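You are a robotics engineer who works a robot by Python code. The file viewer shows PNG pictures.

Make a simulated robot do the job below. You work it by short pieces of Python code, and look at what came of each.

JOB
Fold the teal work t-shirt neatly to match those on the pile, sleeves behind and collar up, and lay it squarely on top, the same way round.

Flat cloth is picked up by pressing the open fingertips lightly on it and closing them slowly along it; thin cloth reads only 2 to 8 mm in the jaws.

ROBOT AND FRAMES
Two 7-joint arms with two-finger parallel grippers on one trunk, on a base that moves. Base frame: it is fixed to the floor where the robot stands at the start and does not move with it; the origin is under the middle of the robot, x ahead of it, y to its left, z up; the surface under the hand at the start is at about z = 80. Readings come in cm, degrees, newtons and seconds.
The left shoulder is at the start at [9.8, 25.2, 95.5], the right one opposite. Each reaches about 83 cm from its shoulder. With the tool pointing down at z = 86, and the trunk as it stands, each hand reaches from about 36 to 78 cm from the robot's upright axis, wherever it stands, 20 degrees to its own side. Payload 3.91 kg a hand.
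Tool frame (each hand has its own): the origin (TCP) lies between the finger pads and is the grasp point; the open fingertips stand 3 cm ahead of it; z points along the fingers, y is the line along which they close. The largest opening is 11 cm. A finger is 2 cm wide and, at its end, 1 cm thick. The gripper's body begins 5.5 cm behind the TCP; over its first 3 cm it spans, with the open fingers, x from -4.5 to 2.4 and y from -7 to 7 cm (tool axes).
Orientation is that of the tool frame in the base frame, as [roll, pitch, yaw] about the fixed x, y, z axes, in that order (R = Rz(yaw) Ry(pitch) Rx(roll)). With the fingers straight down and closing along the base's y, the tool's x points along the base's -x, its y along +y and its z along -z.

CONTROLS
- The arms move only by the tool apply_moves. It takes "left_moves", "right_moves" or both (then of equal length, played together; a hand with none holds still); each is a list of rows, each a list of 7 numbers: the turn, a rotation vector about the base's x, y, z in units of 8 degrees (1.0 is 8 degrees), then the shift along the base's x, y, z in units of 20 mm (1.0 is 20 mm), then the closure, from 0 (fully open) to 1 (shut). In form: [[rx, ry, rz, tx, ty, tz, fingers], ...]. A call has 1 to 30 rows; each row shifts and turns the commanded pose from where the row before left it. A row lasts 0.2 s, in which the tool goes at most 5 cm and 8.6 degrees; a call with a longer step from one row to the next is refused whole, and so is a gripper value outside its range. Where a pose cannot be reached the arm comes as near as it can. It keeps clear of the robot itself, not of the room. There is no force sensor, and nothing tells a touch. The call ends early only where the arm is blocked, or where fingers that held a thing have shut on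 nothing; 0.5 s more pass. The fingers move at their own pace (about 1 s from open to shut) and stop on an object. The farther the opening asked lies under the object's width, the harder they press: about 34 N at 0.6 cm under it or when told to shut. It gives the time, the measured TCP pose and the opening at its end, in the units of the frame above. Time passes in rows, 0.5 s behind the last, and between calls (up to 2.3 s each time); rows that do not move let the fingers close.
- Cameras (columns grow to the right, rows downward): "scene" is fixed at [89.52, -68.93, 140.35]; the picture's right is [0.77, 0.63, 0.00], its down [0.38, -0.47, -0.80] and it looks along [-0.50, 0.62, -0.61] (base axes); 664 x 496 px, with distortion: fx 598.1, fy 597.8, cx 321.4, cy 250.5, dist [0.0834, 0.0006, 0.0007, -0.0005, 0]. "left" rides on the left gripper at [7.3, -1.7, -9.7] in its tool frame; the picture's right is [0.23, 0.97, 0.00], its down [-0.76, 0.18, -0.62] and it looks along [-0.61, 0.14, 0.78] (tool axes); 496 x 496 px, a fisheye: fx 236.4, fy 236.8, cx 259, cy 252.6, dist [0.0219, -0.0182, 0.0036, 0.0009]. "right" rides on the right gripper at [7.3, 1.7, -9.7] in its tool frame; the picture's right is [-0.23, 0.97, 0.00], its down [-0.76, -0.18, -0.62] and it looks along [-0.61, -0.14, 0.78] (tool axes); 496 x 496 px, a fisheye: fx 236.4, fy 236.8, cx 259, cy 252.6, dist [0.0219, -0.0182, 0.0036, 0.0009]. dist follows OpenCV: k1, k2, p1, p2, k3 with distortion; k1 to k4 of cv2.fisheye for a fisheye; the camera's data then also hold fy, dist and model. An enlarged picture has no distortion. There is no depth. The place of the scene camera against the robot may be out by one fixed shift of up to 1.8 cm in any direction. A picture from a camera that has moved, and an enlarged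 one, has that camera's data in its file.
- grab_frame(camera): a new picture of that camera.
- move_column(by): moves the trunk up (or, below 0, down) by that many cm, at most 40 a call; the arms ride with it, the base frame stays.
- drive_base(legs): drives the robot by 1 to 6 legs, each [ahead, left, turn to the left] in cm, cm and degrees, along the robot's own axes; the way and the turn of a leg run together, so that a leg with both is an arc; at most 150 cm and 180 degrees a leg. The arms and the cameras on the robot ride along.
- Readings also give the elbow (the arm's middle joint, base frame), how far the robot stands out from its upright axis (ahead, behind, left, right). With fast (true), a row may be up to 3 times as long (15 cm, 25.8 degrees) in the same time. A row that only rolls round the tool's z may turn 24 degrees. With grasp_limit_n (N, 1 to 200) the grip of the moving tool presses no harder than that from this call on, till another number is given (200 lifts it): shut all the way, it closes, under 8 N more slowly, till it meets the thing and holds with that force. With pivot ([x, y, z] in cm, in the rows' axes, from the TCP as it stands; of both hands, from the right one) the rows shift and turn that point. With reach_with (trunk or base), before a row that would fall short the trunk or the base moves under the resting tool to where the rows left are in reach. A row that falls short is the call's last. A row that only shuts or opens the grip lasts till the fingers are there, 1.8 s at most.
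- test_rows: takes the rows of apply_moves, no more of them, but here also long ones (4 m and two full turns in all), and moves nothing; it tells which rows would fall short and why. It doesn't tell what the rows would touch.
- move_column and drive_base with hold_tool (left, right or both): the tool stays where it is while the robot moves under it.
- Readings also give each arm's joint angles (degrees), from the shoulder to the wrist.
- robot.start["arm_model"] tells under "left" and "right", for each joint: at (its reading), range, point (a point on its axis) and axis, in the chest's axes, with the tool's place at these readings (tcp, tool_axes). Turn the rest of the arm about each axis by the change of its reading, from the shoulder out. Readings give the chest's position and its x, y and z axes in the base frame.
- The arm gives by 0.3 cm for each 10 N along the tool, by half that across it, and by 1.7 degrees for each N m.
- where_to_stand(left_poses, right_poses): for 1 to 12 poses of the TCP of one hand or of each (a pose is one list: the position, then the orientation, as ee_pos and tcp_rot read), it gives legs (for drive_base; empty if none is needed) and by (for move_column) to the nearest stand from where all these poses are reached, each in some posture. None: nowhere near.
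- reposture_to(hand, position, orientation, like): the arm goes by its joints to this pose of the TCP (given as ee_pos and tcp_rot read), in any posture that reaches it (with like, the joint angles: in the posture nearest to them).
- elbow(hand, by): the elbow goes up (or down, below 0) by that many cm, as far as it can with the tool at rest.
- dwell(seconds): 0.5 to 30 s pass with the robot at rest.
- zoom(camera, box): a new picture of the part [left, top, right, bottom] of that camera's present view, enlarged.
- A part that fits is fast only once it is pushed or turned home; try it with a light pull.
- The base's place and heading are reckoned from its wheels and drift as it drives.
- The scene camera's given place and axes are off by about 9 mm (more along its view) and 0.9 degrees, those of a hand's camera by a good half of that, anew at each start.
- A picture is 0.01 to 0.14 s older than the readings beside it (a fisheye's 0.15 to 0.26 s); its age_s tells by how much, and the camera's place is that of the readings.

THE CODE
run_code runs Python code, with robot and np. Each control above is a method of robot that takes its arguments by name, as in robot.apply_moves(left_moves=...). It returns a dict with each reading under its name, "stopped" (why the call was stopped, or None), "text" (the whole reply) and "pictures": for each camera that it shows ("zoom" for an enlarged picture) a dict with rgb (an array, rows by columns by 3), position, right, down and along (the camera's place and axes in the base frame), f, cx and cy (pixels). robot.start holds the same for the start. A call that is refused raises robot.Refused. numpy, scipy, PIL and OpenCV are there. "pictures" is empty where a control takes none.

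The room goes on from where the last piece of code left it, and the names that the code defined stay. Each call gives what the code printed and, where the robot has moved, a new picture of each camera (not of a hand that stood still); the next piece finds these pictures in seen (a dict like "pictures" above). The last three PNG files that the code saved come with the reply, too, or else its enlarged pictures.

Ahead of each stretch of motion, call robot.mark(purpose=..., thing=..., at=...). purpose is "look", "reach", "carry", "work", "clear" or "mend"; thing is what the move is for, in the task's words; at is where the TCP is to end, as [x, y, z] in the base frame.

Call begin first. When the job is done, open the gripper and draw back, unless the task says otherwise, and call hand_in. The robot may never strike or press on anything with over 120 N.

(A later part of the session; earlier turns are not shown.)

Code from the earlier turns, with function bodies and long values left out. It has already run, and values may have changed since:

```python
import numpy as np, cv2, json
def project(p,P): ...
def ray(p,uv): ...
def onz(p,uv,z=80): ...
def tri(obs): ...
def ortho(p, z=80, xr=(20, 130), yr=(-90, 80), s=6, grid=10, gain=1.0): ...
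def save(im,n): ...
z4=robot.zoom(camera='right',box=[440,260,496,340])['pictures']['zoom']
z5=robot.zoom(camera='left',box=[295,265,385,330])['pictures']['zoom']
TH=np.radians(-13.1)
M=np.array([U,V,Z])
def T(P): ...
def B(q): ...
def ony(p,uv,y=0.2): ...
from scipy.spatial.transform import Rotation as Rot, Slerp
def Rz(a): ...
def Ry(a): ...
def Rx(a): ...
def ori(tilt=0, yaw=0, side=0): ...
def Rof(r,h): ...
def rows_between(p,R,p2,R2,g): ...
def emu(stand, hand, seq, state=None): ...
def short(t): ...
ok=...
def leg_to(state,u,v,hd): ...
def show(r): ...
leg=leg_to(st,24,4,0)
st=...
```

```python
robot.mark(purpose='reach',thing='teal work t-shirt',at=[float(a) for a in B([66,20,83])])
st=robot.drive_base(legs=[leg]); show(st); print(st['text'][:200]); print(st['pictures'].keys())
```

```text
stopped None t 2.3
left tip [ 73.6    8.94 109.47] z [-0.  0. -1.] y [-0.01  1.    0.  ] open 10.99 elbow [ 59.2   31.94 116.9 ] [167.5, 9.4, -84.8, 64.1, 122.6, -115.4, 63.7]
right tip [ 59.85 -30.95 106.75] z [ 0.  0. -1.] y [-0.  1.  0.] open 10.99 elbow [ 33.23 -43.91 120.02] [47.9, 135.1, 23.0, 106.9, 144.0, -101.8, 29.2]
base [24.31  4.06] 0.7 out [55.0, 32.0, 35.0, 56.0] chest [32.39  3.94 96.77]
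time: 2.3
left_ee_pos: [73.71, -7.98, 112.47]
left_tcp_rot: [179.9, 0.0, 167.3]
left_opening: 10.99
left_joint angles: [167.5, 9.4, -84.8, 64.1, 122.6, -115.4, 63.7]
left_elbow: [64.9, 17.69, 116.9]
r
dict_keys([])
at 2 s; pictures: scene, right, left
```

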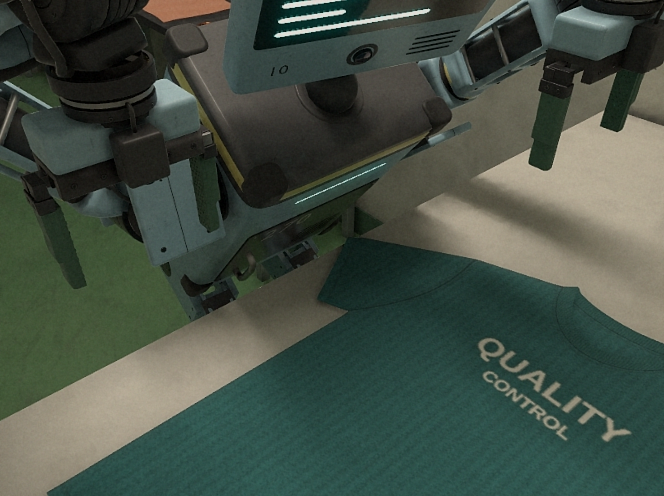

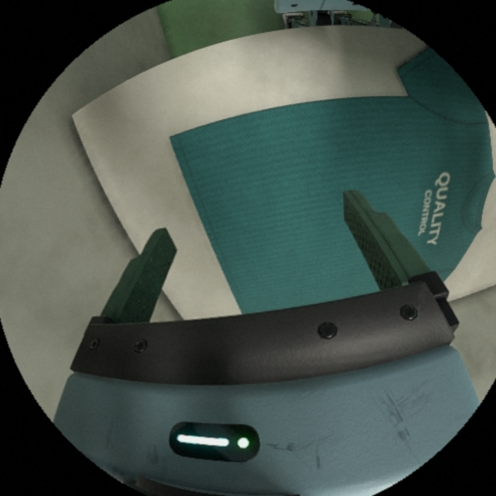

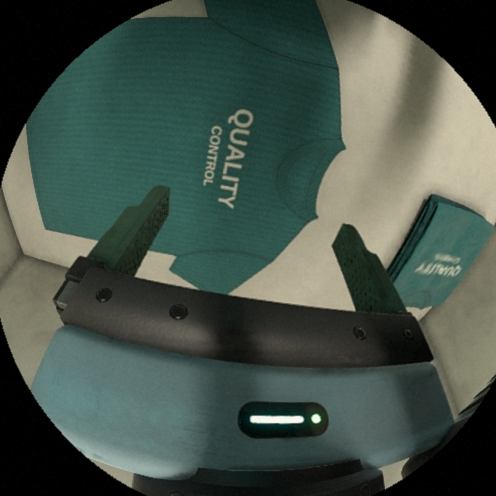

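```python
def toT(p):
    q=dict(p)
    for k in ('position','right','down','along'): q[k]=T(p[k])
    return q
P1={c:toT(p) for c,p in seen.items()}
zp=toT(robot.zoom(camera='left',box=[375,185,496,320])['pictures']['zoom'])
save(ortho(P1['left'],z=80.5,xr=(35,130),yr=(-70,90),s=7,gain=1.5),'a.png')
save(ortho(P1['right'],z=80.5,xr=(35,130),yr=(-70,90),s=7,gain=1.5),'b.png')
save(cv2.resize(np.clip(zp['rgb']*1.7,0,255).astype(np.uint8),None,fx=2,fy=2,interpolation=cv2.INTER_CUBIC),'c.png')
```

```text
at 2 s; pictures: a.png, b.png, c.png
```

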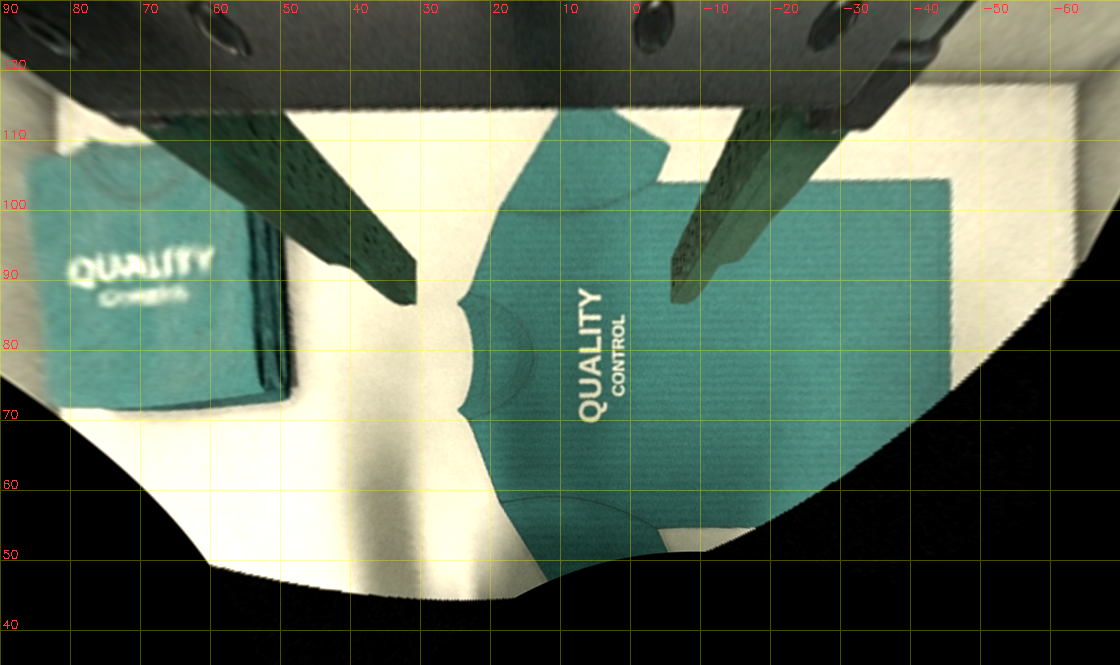

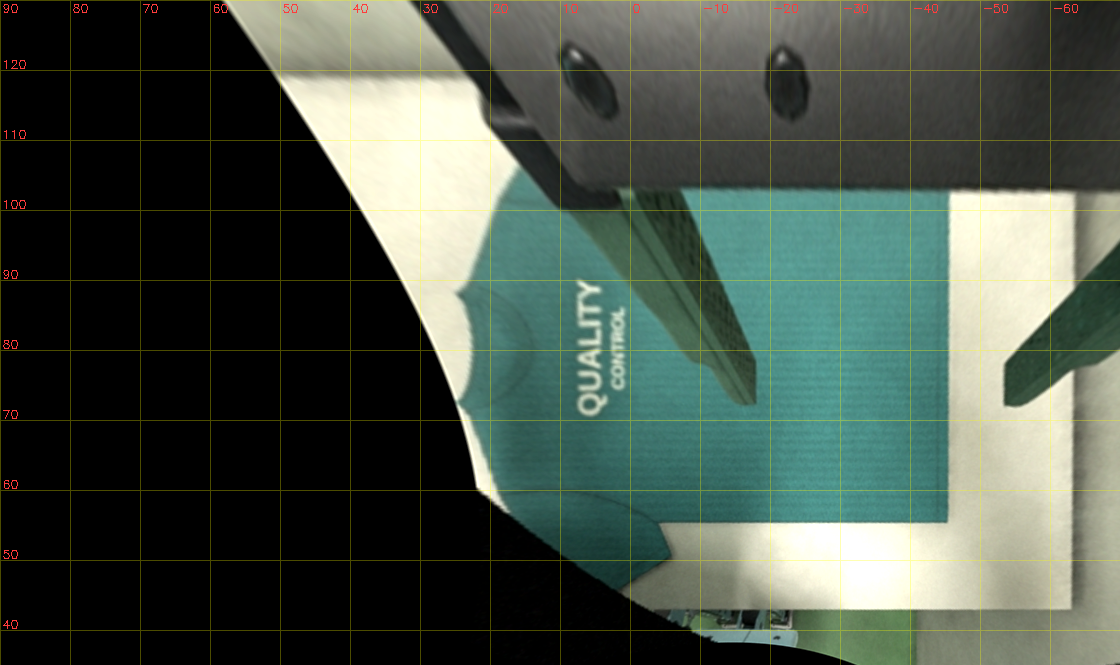

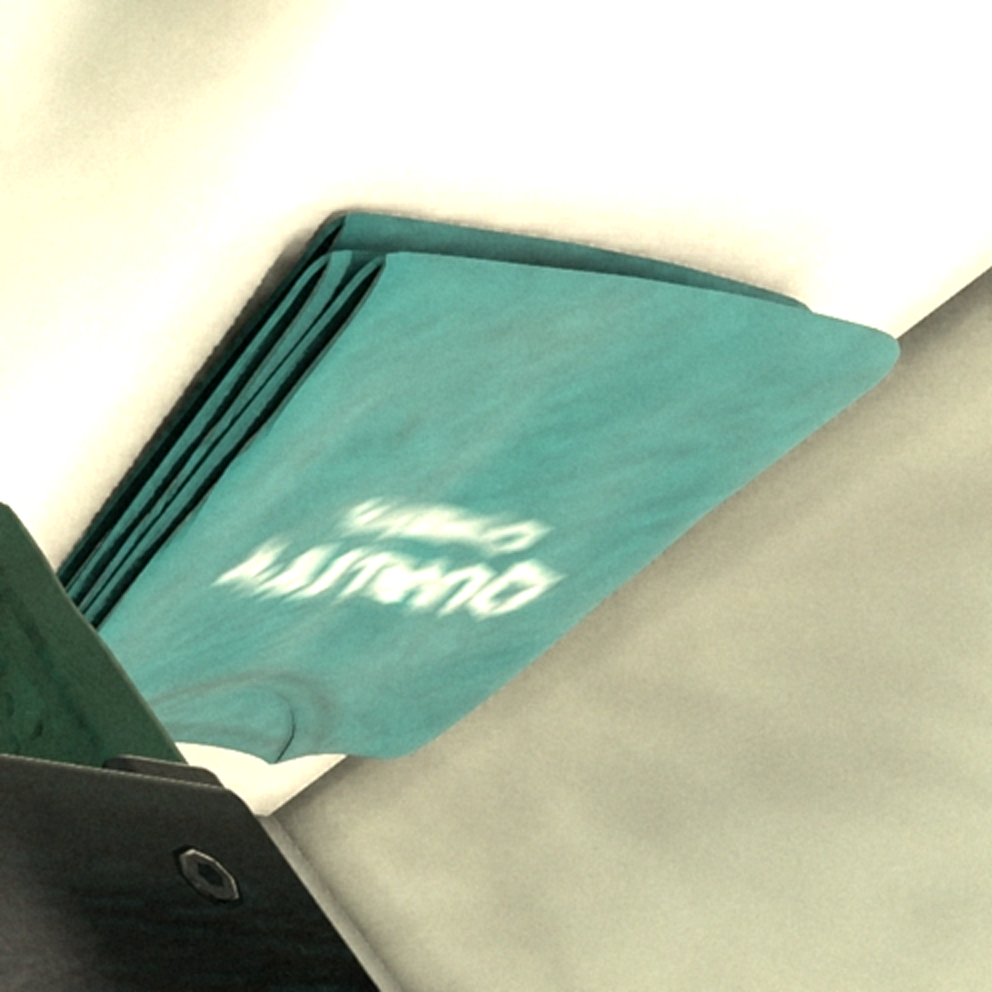

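```python
z4T,z5T=toT(z4),toT(z5)
print('top NR',tri([(zp,(388/2,254/2)),(z5T,(148,252)),(z4T,(338,151))]))
print('bot NR',tri([(zp,(347/2,213/2)),(z5T,(150,188)),(z4T,(296,109))]))
print('far left',tri([(zp,(395/2,757/2)),(z4T,(362,352))]))
print('neck left',tri([(zp,(275/2,763/2)),(z4T,(273,358))]))
print('Y',tri([(zp,(216/2,582/2)),(z4T,(232,290))]))
for z in (84,84.5,85,85.5):
    q=onz(zp,np.array([(388,254),(898,345),(395,757),(100,630),(275,763),(216,582),(562,575),(240,455),(700,520)])/2,z)
    print(z,q[:,:2].round(1).tolist())
save(ortho(zp,z=84.7,xr=(65,120),yr=(35,90),s=16,grid=5,gain=1.5),'a.png')
zs=toT(robot.zoom(camera='left',box=[185,85,360,260])['pictures']['zoom'])
save(ortho(zs,z=80.6,xr=(55,105),yr=(-10,40),s=16,grid=5,gain=1.5),'b.png')
```

```text
top NR (array([73.45, 46.13, 86.22]), [0.35281032439444143, 0.32528784295315133, 0.6527039393959052])
bot NR (array([72.97, 47.  , 82.2 ]), [0.37292844697579614, 0.5240099559932212, 0.779776005719761])
far left (array([99.14, 68.43, 89.1 ]), [0.8061349840173301, 0.8061349840173208])
neck left (array([102.85,  64.45,  87.75]), [0.7175054653088806, 0.7175054653088946])
Y (array([90.22, 50.15, 87.76]), [0.5212402460652793, 0.5212402460652845])
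84 [[73.6, 48.8], [71.7, 76.0], [104.1, 79.3], [97.7, 51.4], [106.6, 71.7], [92.6, 55.5], [87.4, 74.4], [84.5, 50.3], [82.4, 77.9]]
84.5 [[73.5, 48.3], [71.6, 75.1], [103.6, 78.3], [97.3, 50.9], [106.1, 70.9], [92.2, 54.8], [87.2, 73.5], [84.3, 49.7], [82.2, 77.0]]
85 [[73.4, 47.7], [71.6, 74.2], [103.1, 77.4], [96.8, 50.3], [105.6, 70.0], [91.9, 54.2], [86.9, 72.7], [84.0, 49.2], [81.9, 76.1]]
85.5 [[73.3, 47.2], [71.5, 73.3], [102.6, 76.5], [96.4, 49.7], [105.0, 69.2], [91.5, 53.6], [86.6, 71.8], [83.8, 48.6], [81.7, 75.1]]
at 2 s; pictures: a.png, b.png
```

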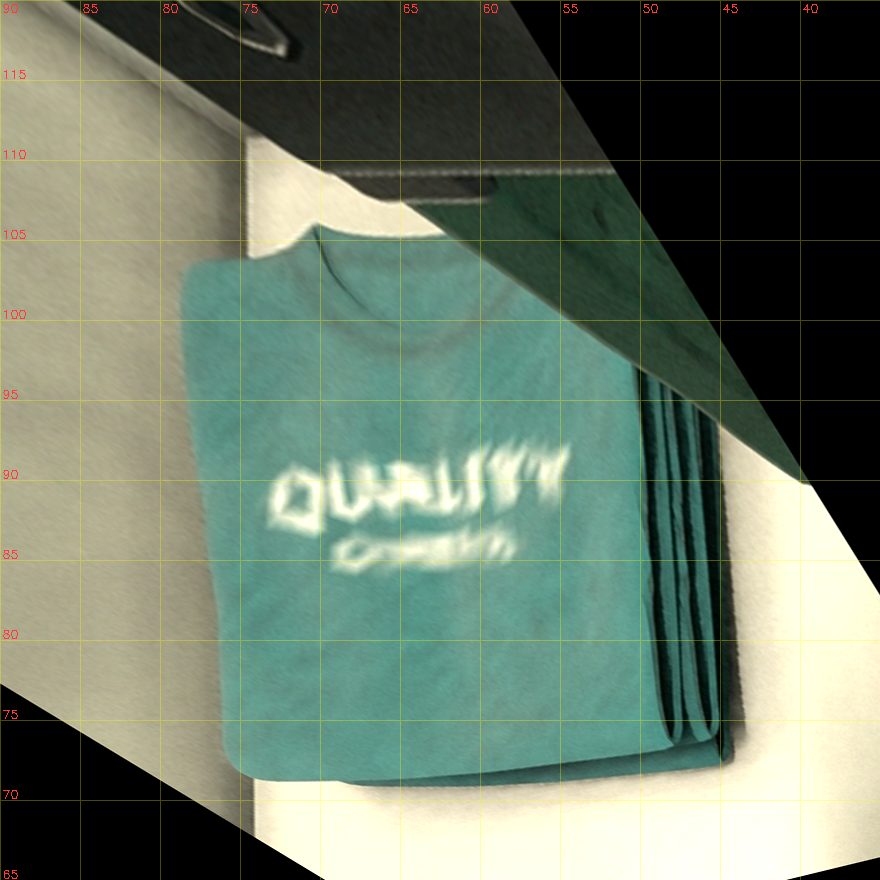

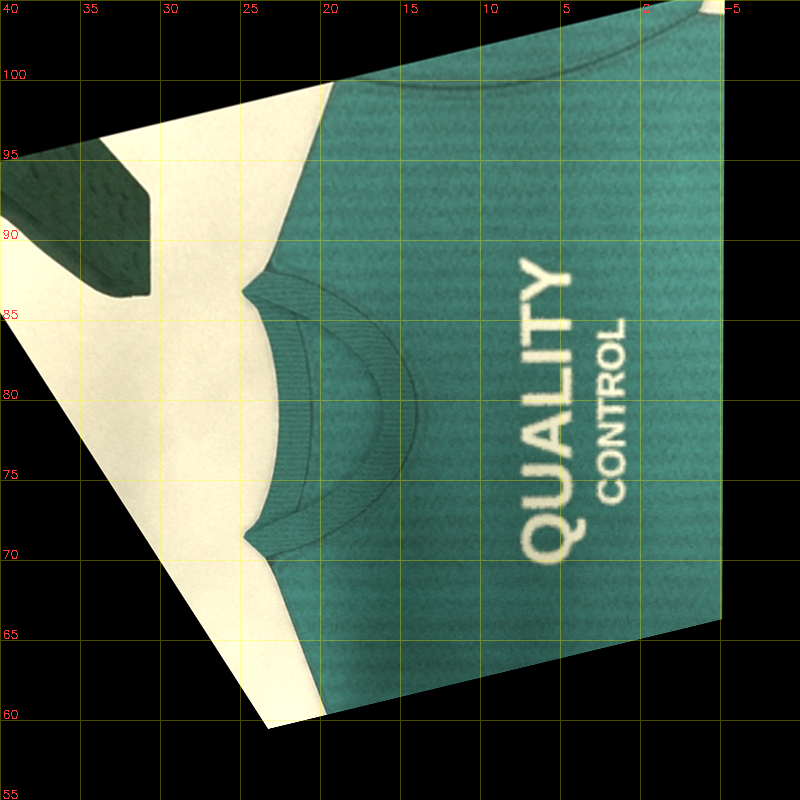

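```python
from scipy.interpolate import PchipInterpolator
cmd={}
def sync(r,hands=('left','right')):
    for h in hands:
        R=M@Rof(r,h); g=cmd[h][2] if h in cmd else 0.
        cmd[h]=(T(r[h+'_ee_pos'])+3*R[:,2],R,g)
sync(st)
def G(op): return float(np.clip(1-op/11,0,1))
def plan(hand,wps,ns,ease=True,start=None):
    # wps: list of (tip,R,g); ns: rows per segment; smooth spline through them
    K=[start or cmd[hand]]+[(np.array(p,float),R,g) for p,R,g in wps]
    t=np.r_[0,np.cumsum(ns)].astype(float); N=int(t[-1]); q=np.arange(N+1.)
    if ease:
        a=min(2.5,N/3); w=np.minimum(1,np.minimum((q[1:]-0.5)/a+0.1,(N-q[1:]+0.5)/a+0.1)); q=np.r_[0,np.cumsum(w)]/w.sum()*N
    q=np.clip(q,0,N)
    pos=np.array([k[0] for k in K])
    Pp=PchipInterpolator(t,pos)(q) if len(K)>2 else pos[0]+np.outer(q/N,pos[1]-pos[0])
    Rs=Slerp(t,Rot.from_matrix([k[1] for k in K]))(q).as_matrix(); gs=np.interp(q,t,[k[2] for k in K])
    return [(Pp[i],Rs[i],float(gs[i])) for i in range(N+1)]
def torows(seq):
    rows=[]
    for (p,R,_),(p2,R2,g) in zip(seq[:-1],seq[1:]):
        rows.append([float(a) for a in rows_between(B(p-3*R[:,2]),M.T@R,B(p2-3*R2[:,2]),M.T@R2,g)])
    return rows
def go(seqs,test=False,**kw):
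    global st
    mv={h+'_moves':torows(q) for h,q in seqs.items()}
    for k,v in mv.items():
        a=np.array(v); print(k,len(v),'max step cm',round(2*np.linalg.norm(a[:,3:6],axis=1).max(),2),'deg',round(8*np.linalg.norm(a[:,:3],axis=1).max(),2))
    tr=robot.test_rows(**mv)['text']
    if test or 'fall short' in tr: print('TEST:',tr); return None
    st=robot.apply_moves(**mv,**kw)
    for h,q in seqs.items(): cmd[h]=q[-1]
    show(st)
    for h in seqs:
        R=M@Rof(st,h); print(h,'resid',T(st[h+'_ee_pos'])+3*R[:,2]-cmd[h][0],Rot.from_matrix(R@cmd[h][1].T).as_rotvec(degrees=True))
    return st
def mark(purpose,thing,tip): robot.mark(purpose=purpose,thing=thing,at=[float(round(a,1)) for a in B(np.array(tip)+[0,0,3])])
SH='teal work t-shirt'
mark('reach',SH,(65.6,20.1,80))
go({'left':plan('left',[((65.6,20.1,87),ori(0,0,-2),G(5))],[11]),
    'right':plan('right',[((66.2,-43.9,87),ori(0,0,2),G(5))],[11])})
```

```text
left_moves 11 max step cm 2.93 deg 0.24
right_moves 11 max step cm 2.72 deg 0.22
stopped None t 5.1
left tip [65.67 20.13 86.88] z [ 0.   -0.04 -1.  ] y [-0.    1.   -0.04] open 4.93 elbow [ 57.34  50.51 105.5 ] [150.9, 44.2, -89.9, 123.5, 112.9, -91.9, 79.6]
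right tip [ 66.26 -43.91  86.98] z [-0.    0.03 -1.  ] y [-0.    1.    0.03] open 4.93 elbow [ 36.35 -52.15 108.11] [44.7, 111.7, 0.5, 109.7, 114.5, -89.0, 18.9]
base [24.34  4.05] 0.7 out [46.0, 32.0, 53.0, 63.0] chest [32.46  3.94 96.72]
left resid [ 0.07  0.03 -0.12] [-0.3 -0.   0.2]
right resid [ 0.06 -0.01 -0.02] [-0.2  0.1  0.2]
at 5 s; pictures: scene, right, left
```

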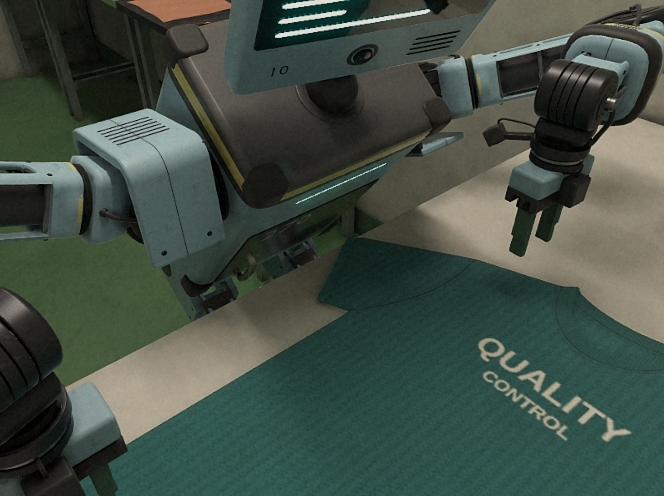

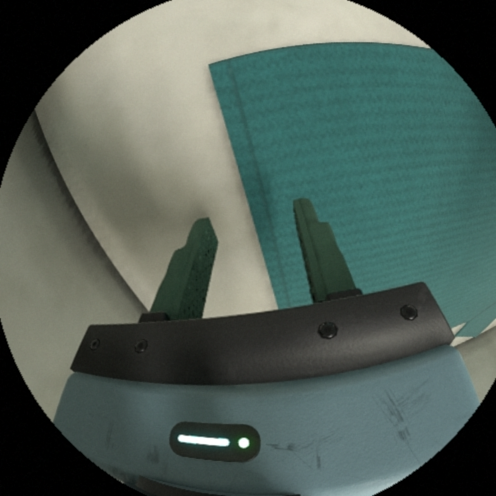

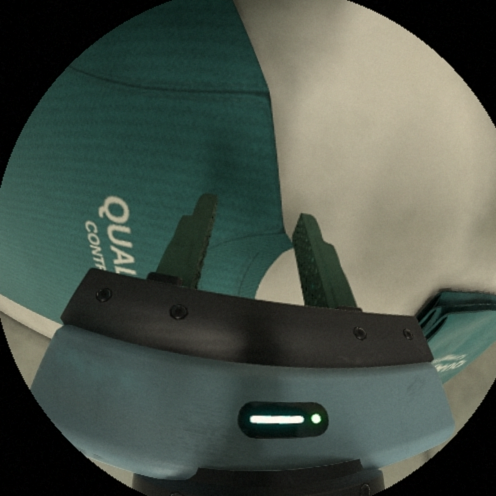

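```python
P2={c:toT(p) for c,p in seen.items()}; st2=st
def zoomT(cam,box): return toT(robot.zoom(camera=cam,box=box)['pictures']['zoom'])
def tipcorners(r,h):
    R=M@Rof(r,h); p=T(r[h+'_ee_pos']); o=r[h+'_opening']/2
    return np.array([p+R@np.array([x,sy*(o+t),3]) for sy in(-1,1) for x in(-1,1) for t in(0,1)])
def overlay(p,pts,gain=1.5,sc=2):
    im=cv2.resize(np.clip(p['rgb']*gain,0,255).astype(np.uint8),None,fx=sc,fy=sc,interpolation=cv2.INTER_CUBIC)
    uv,ok=project(p,np.array(pts,float))
    for a in uv: cv2.circle(im,(int(round((a[0]+.5)*sc-.5)),int(round((a[1]+.5)*sc-.5))),3,(255,0,0),-1)
    return im
zr=zoomT('right',[160,40,380,260]); zl=zoomT('left',[160,70,360,270])
save(overlay(zr,tipcorners(st,'right')),'a.png'); save(overlay(zl,tipcorners(st,'left')),'b.png')
zp2=zoomT('left',[400,270,496,400]); save(cv2.resize(np.clip(zp2['rgb']*1.7,0,255).astype(np.uint8),None,fx=2,fy=2),'c.png')
```

```text
at 5 s; pictures: a.png, b.png, c.png
```

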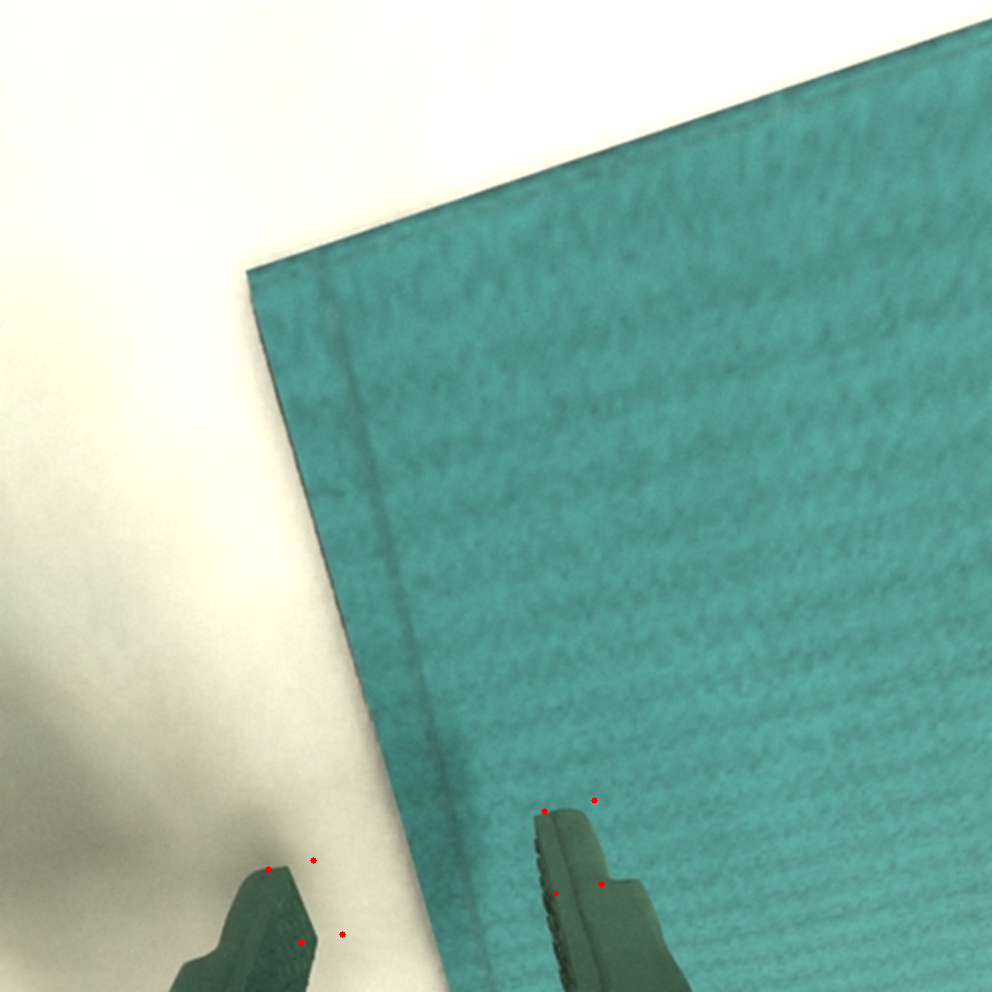

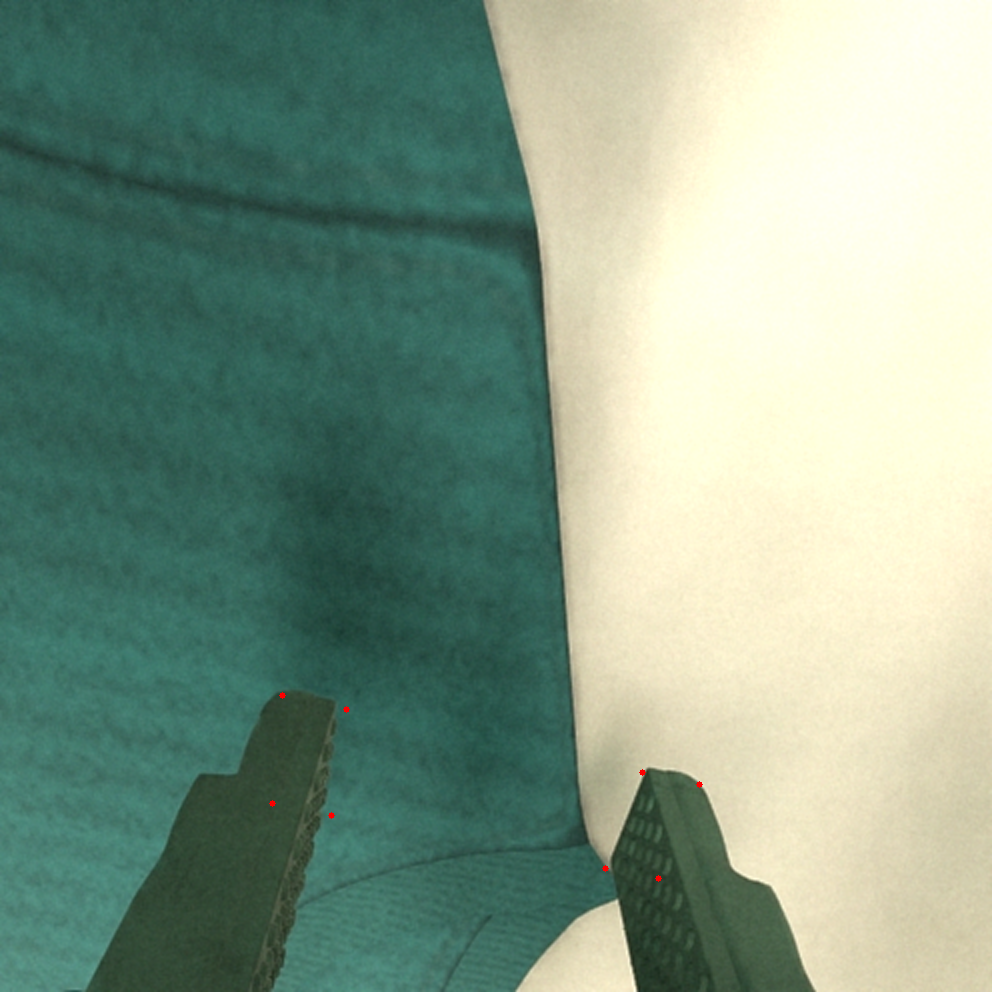

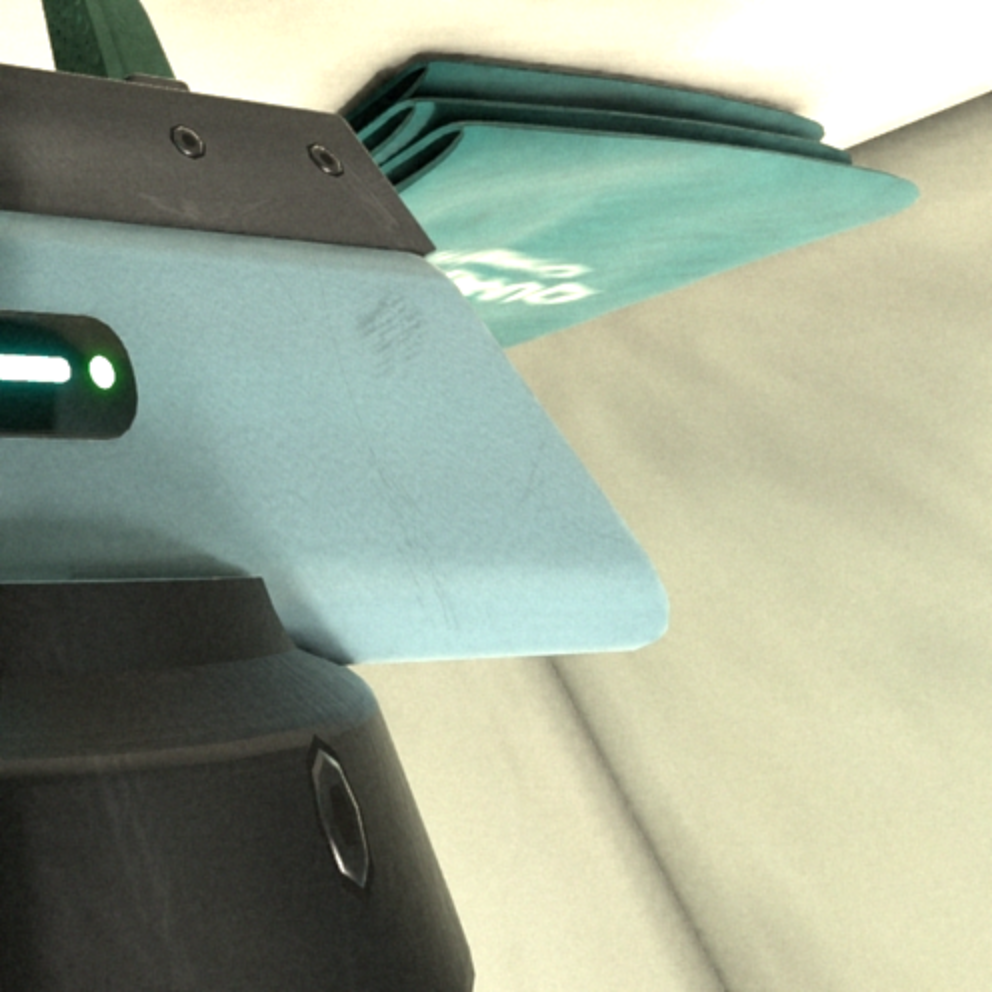

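```python
zsb=zoomT('scene',[440,220,640,370])
h2=lambda a,b:((a+.5)/2-.5,(b+.5)/2-.5)
print('collar seam L',tri([(zl,h2(585,843)),(zs,project(zs,np.array([105-560/16,40-267/16,80.6]))[0])]))
print('shoulder L',tri([(zl,h2(537,232)),(P1['left'],project(P1['left'],np.array([130-502/7,90-499/7,80.5]))[0])]))
print('hem R',tri([(zr,h2(247,271)),(P1['right'],(170.3,136.6))]))
for z in (80,80.5,81):
    print(z,'L edge',onz(zl,[h2(537,232),h2(560,520),h2(585,843)],z)[:,:2].tolist(),'R',onz(zr,[h2(247,271),h2(375,735),h2(447,985),h2(990,20)],z)[:,:2].round(2).tolist())
print('pile NR',tri([(zp,(388/2,254/2)),(zp2,h2(466,125))]))
print('pile NL',tri([(zp,(898/2,345/2)),(zp2,h2(918,190))]))
print('pile botNR',tri([(zp,(347/2,213/2)),(zp2,h2(430,60))]))
print('pile Q',tri([(zp,(562/2,575/2)),(zp2,h2(596,291))]))
save(ortho(zl,z=80.5,xr=(52,76),yr=(8,32),s=30,grid=2,gain=1.5),'a.png')
save(ortho(zr,z=80.5,xr=(50,74),yr=(-56,-32),s=30,grid=2,gain=1.3),'b.png')
```

```text
collar seam L (array([70.04, 23.48, 80.5 ]), [0.11804365813270254, 0.11804365813270197])
shoulder L (array([58.18, 19.01, 79.59]), [0.07879847445913507, 0.07879847445912708])
hem R (array([ 55.56, -45.19,  80.11]), [0.019110886094903943, 0.01911088609492013])
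80 L edge [[58.24564590566659, 19.054342841500496], [62.75375484689005, 20.788920286551484], [70.40544452065768, 23.710348945877737]] R [[55.55, -45.2], [65.26, -45.27], [74.97, -45.23], [55.48, -31.03]]
80.5 L edge [[58.248548122497205, 19.053266402477313], [62.64188850615387, 20.74368454393739], [70.09877956297223, 23.590738746559815]] R [[55.64, -45.13], [65.1, -45.2], [74.56, -45.16], [55.57, -31.32]]
81 L edge [[58.25145033932782, 19.05218996345413], [62.53002216541769, 20.6984488013233], [69.79211460528677, 23.471128547241896]] R [[55.72, -45.07], [64.93, -45.14], [74.16, -45.1], [55.66, -31.62]]
pile NR (array([73.43, 48.05, 84.73]), [0.03088470674024038, 0.03088470674024026])
pile NL (array([71.57, 74.46, 84.86]), [0.028220909882632757, 0.02822090988262347])
pile botNR (array([72.97, 48.91, 80.72]), [0.03072995822200152, 0.03072995822199264])
pile Q (array([86.73, 72.02, 85.33]), [0.04248040562076155, 0.04248040562079285])
at 5 s; pictures: a.png, b.png
```

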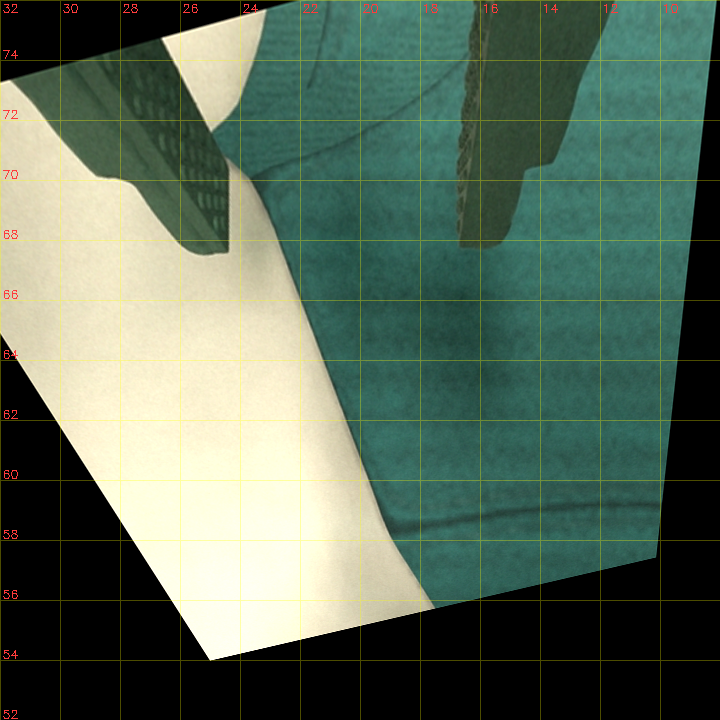

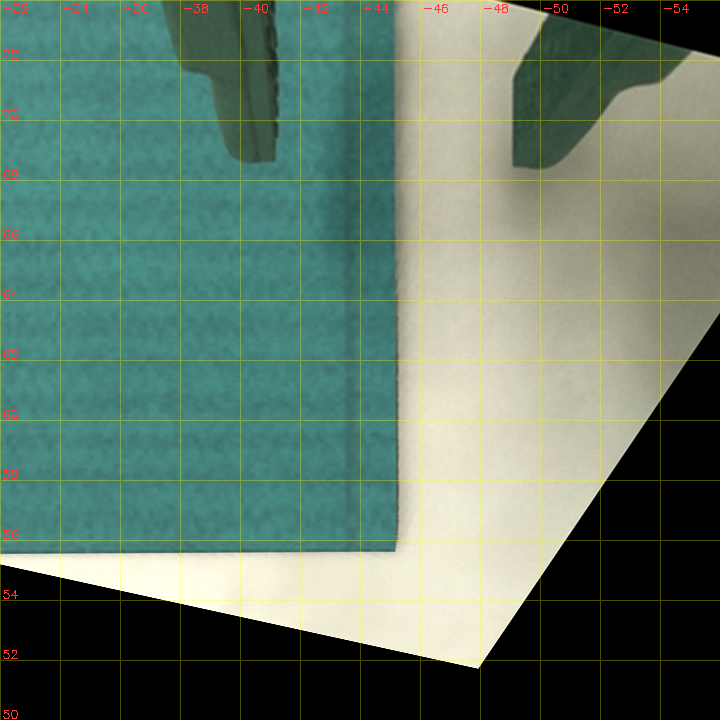

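```python
mark('reach',SH,(65.6,20.4,80))
go({'left':plan('left',[((65.6,20.4,82),ori(0,0,-2),G(5)),((65.6,20.4,79.9),ori(0,0,-2),G(5))],[3,4]),
    'right':plan('right',[((66.5,-43.3,82),ori(0,0,2),G(5)),((66.5,-43.3,79.9),ori(0,0,2),G(5))],[3,4])})
def fz(cam,box,name,gain=1.5,sc=1):
    z=zoomT(cam,box); im=np.clip(z['rgb']*gain,0,255).astype(np.uint8)
    if sc!=1: im=cv2.resize(im,None,fx=sc,fy=sc,interpolation=cv2.INTER_CUBIC)
    save(im,name); return z
fz('right',[180,150,340,310],'a.png');fz('left',[180,150,340,310],'b.png');fz('scene',[460,220,580,310],'c.png');
```

```text
left_moves 7 max step cm 2.0 deg 0.0
right_moves 7 max step cm 2.01 deg 0.0
stopped None t 6.6
left tip [65.66 20.39 80.31] z [ 0.   -0.04 -1.  ] y [-0.01  1.   -0.04] open 4.93 elbow [ 57.81  51.13 102.52] [145.0, 45.5, -95.2, 127.8, 103.6, -86.0, 81.1]
right tip [ 66.51 -43.25  79.96] z [-0.    0.03 -1.  ] y [-0.01  1.    0.03] open 4.93 elbow [ 37.2  -53.15 105.09] [41.6, 106.9, -4.2, 114.0, 107.1, -81.9, 22.1]
base [24.33  4.06] 0.7 out [46.0, 32.0, 54.0, 64.0] chest [32.41  3.93 96.69]
left resid [ 0.06 -0.01  0.41] [-0.2 -0.2  0.3]
right resid [0.01 0.05 0.06] [0.  0.  0.3]
at 7 s; pictures: scene, right, left, a.png, b.png, c.png
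```

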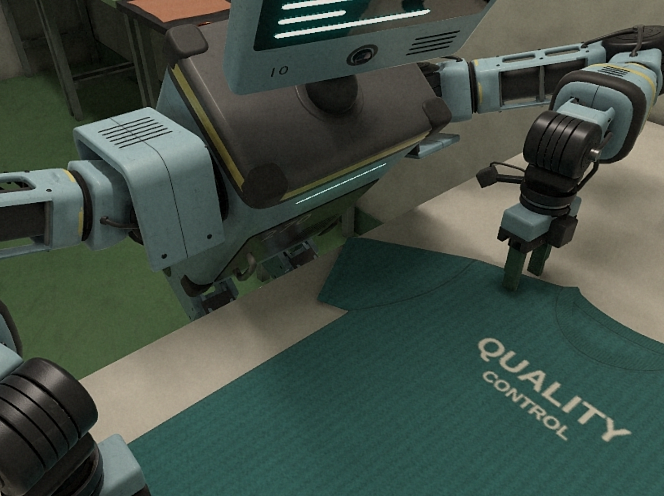

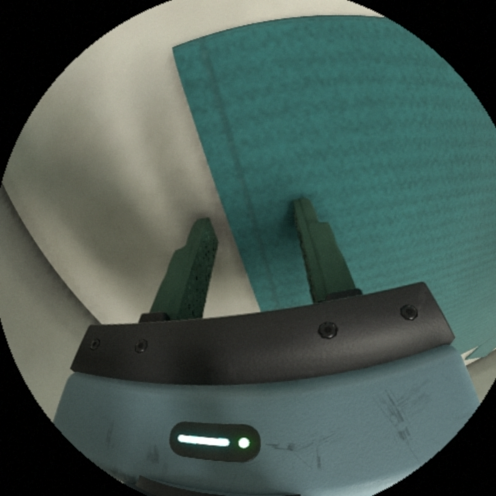

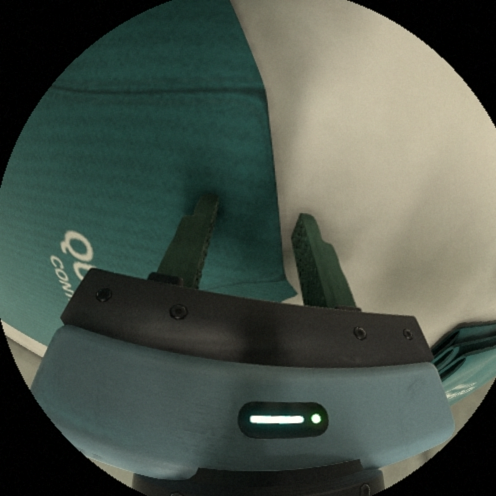

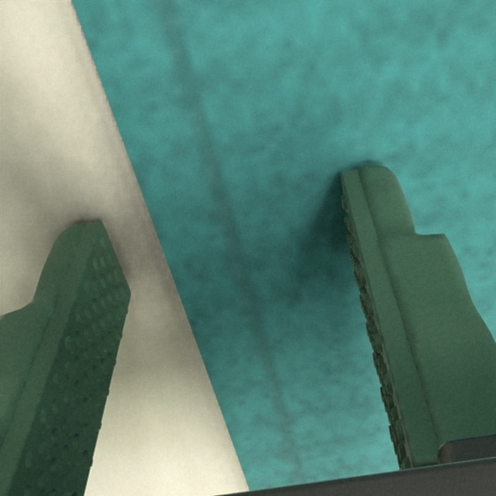

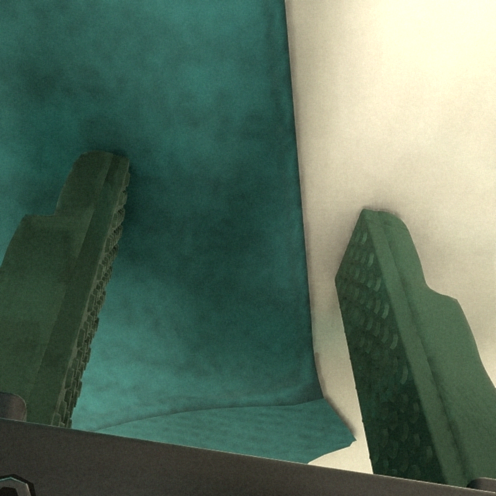

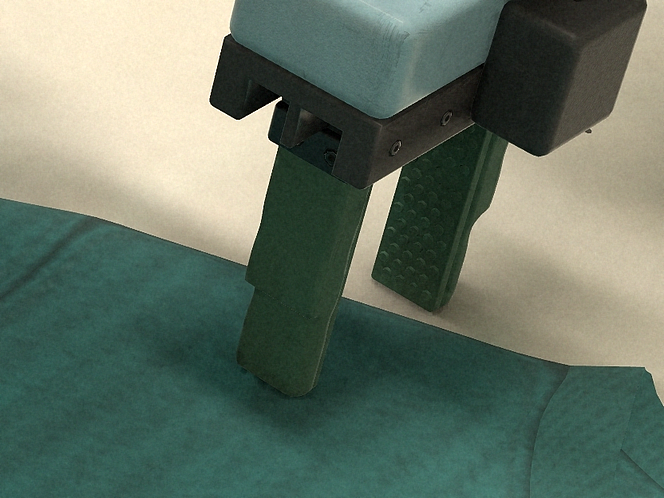

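```python
def pinch(hand,inward,op0,z,n=8,frac=1.0,opend=1.5,hold=0.5):
    p,R,g=cmd[hand]; inward=np.array(inward,float); seq=[cmd[hand]]
    for op in np.linspace(op0,opend,n+1)[1:]:
        q=p+inward*frac*(op0-op)/2; q[2]=z; seq.append((q,R,G(op)))
    q=p+inward*frac*(op0-hold)/2; q[2]=z
    seq+= [(q,R,1.0)]*3
    return seq
mark('work',SH,(65.6,18.2,80))
go({'left':pinch('left',(0,-1,0),5,80.05),'right':pinch('right',(0,1,0),5,79.7)})
fz('right',[180,150,340,310],'a.png');fz('left',[180,150,340,310],'b.png');fz('scene',[460,220,580,310],'c.png');
```

```text
left_moves 11 max step cm 0.5 deg 0.0
right_moves 11 max step cm 0.5 deg 0.0
stopped None t 9.0
left tip [65.68 18.22 80.37] z [ 0.   -0.04 -1.  ] y [ 0.    1.   -0.04] open 0.41 elbow [ 59.35  49.34 102.79] [144.6, 41.4, -94.6, 126.5, 103.7, -85.5, 83.6]
right tip [ 66.55 -41.    79.94] z [-0.    0.03 -1.  ] y [-0.    1.    0.03] open 0.38 elbow [ 38.05 -52.76 105.8 ] [36.8, 108.2, 0.7, 116.5, 107.9, -80.5, 25.9]
base [24.34  4.05] 0.7 out [47.0, 32.0, 52.0, 64.0] chest [32.43  3.97 96.67]
left resid [0.08 0.07 0.32] [-0.3 -0.2 -0. ]
right resid [0.05 0.05 0.24] [-0.   0.1  0.2]
at 9 s; pictures: scene, right, left, a.png, b.png, c.png
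```

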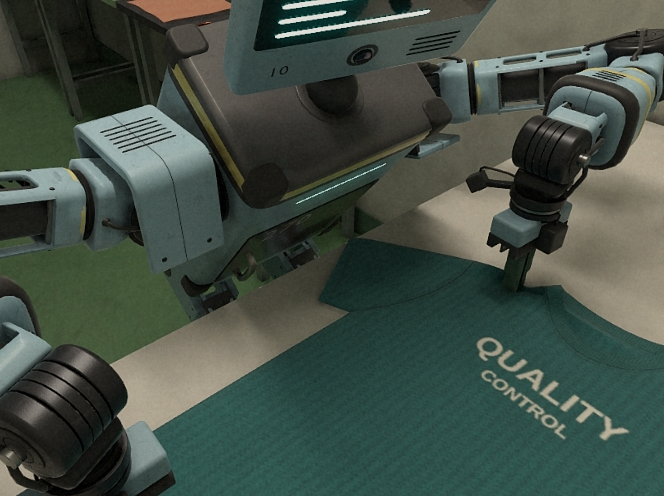

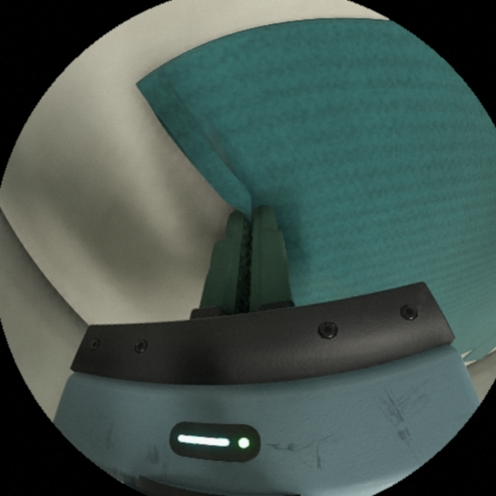

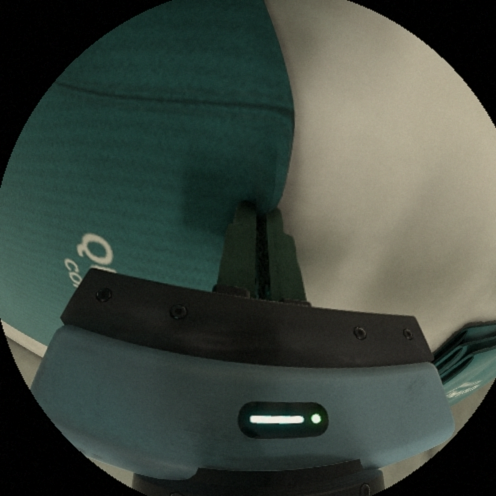

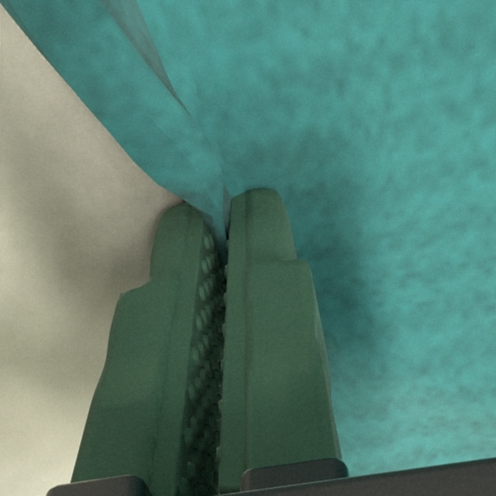

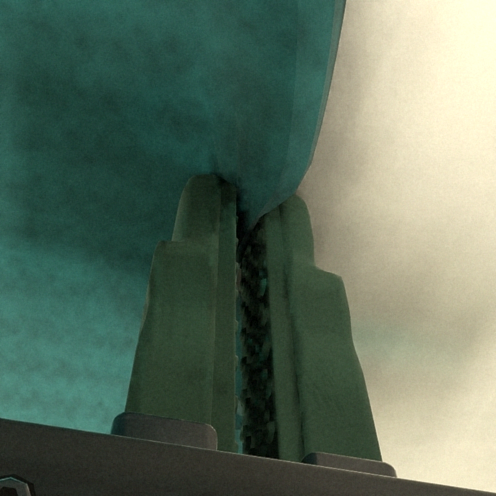

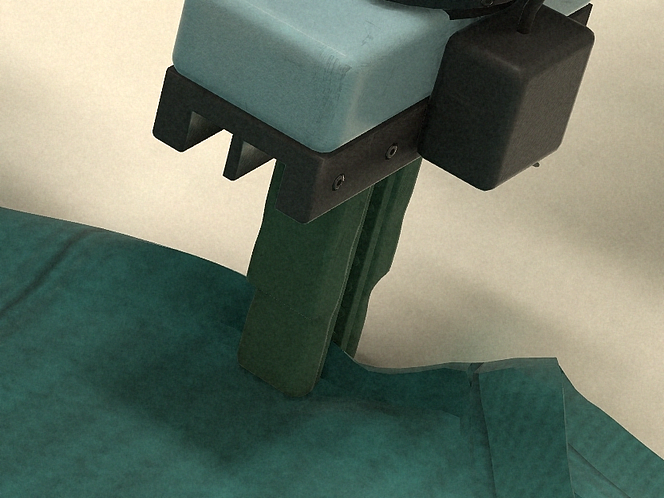

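```python
vL,vR=18.35,-41.25
mark('work',SH,(92,vL,108))
go({'left':plan('left',[((67.5,vL,85),ori(0,0,-2),1),((74,vL,93),ori(12,0,-2),1)],[4,6]),
    'right':plan('right',[((68.4,vR,84.6),ori(0,0,2),1),((74.9,vR,92.6),ori(12,0,2),1)],[4,6])})
```

```text
left_moves 10 max step cm 2.2 deg 2.5
right_moves 10 max step cm 2.2 deg 2.5
stopped None t 11.4
left tip [74.08 18.34 92.96] z [ 0.21 -0.03 -0.98] y [ 0.    1.   -0.03] open 0.41 elbow [ 58.48  47.39 108.49] [155.3, 37.5, -89.1, 110.1, 105.2, -93.2, 73.0]
right tip [ 74.97 -41.19  92.58] z [ 0.21  0.04 -0.98] y [-0.    1.    0.04] open 0.38 elbow [ 40.51 -49.61 112.09] [28.1, 119.5, 18.7, 100.7, 117.8, -78.9, 19.4]
base [24.34  4.05] 0.7 out [53.0, 32.0, 49.0, 61.0] chest [32.44  3.95 96.84]
left resid [ 0.08 -0.01 -0.04] [ 0.05 -0.31 -0.02]
right resid [ 0.07  0.06 -0.02] [ 0.05 -0.11  0.24]
at 11 s; pictures: scene, right, left
```

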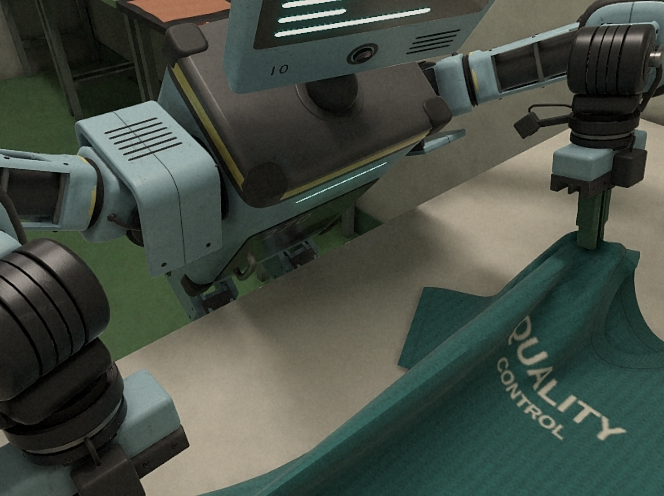

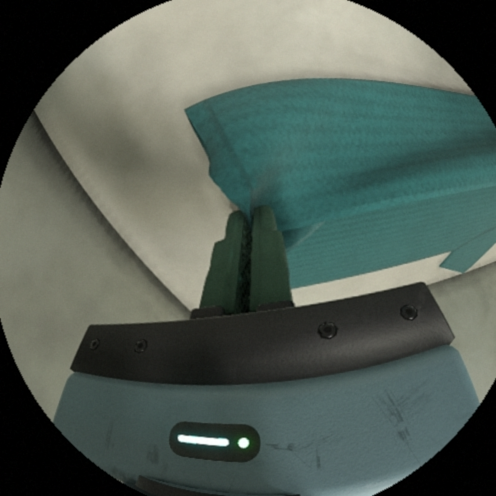

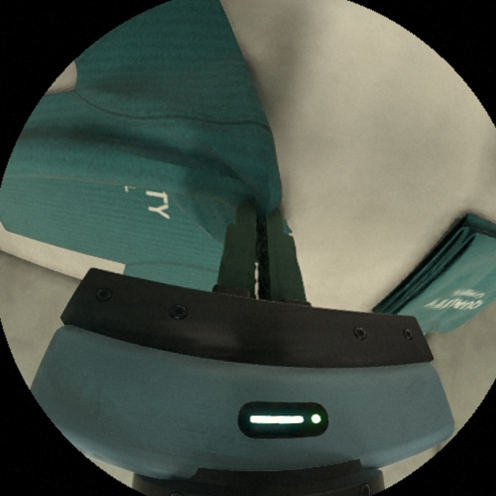

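```python
P3={c:toT(p) for c,p in seen.items()}
def onsphere(p,uv,c,r):
    d=ray(p,uv)[0]; o=p['position']-c; b=o@d; q=b*b-(o@o-r*r)
    return [p['position']+d*(-b+sg*np.sqrt(max(q,0))) for sg in(-1,1)]
print('hem corner',onsphere(P3['right'],(186,108),cmd['right'][0],11.6), onz(P3['right'],(186,108),80.3))
print('sleeve tip',onz(P3['scene'],[(424,287),(399,364)],80.3))
print('far side',onz(P3['right'],[(295,288),(440,252),(462,271)],80.3))
fz('right',[160,60,400,300],'a.png',1.3,2);fz('scene',[380,200,664,413],'b.png',1.8,1.5);
```

```text
hem corner [array([ 65.78, -40.94,  99.76]), array([ 68.92, -45.23,  83.49])] [[ 69.54 -46.08  80.3 ]]
sleeve tip [[57.2   8.07 80.3 ]
 [66.2  -5.73 80.3 ]]
far side [[105.12 -39.72  80.3 ]
 [104.68  -6.61  80.3 ]
 [118.37   8.77  80.3 ]]
at 12 s; pictures: a.png, b.png
```

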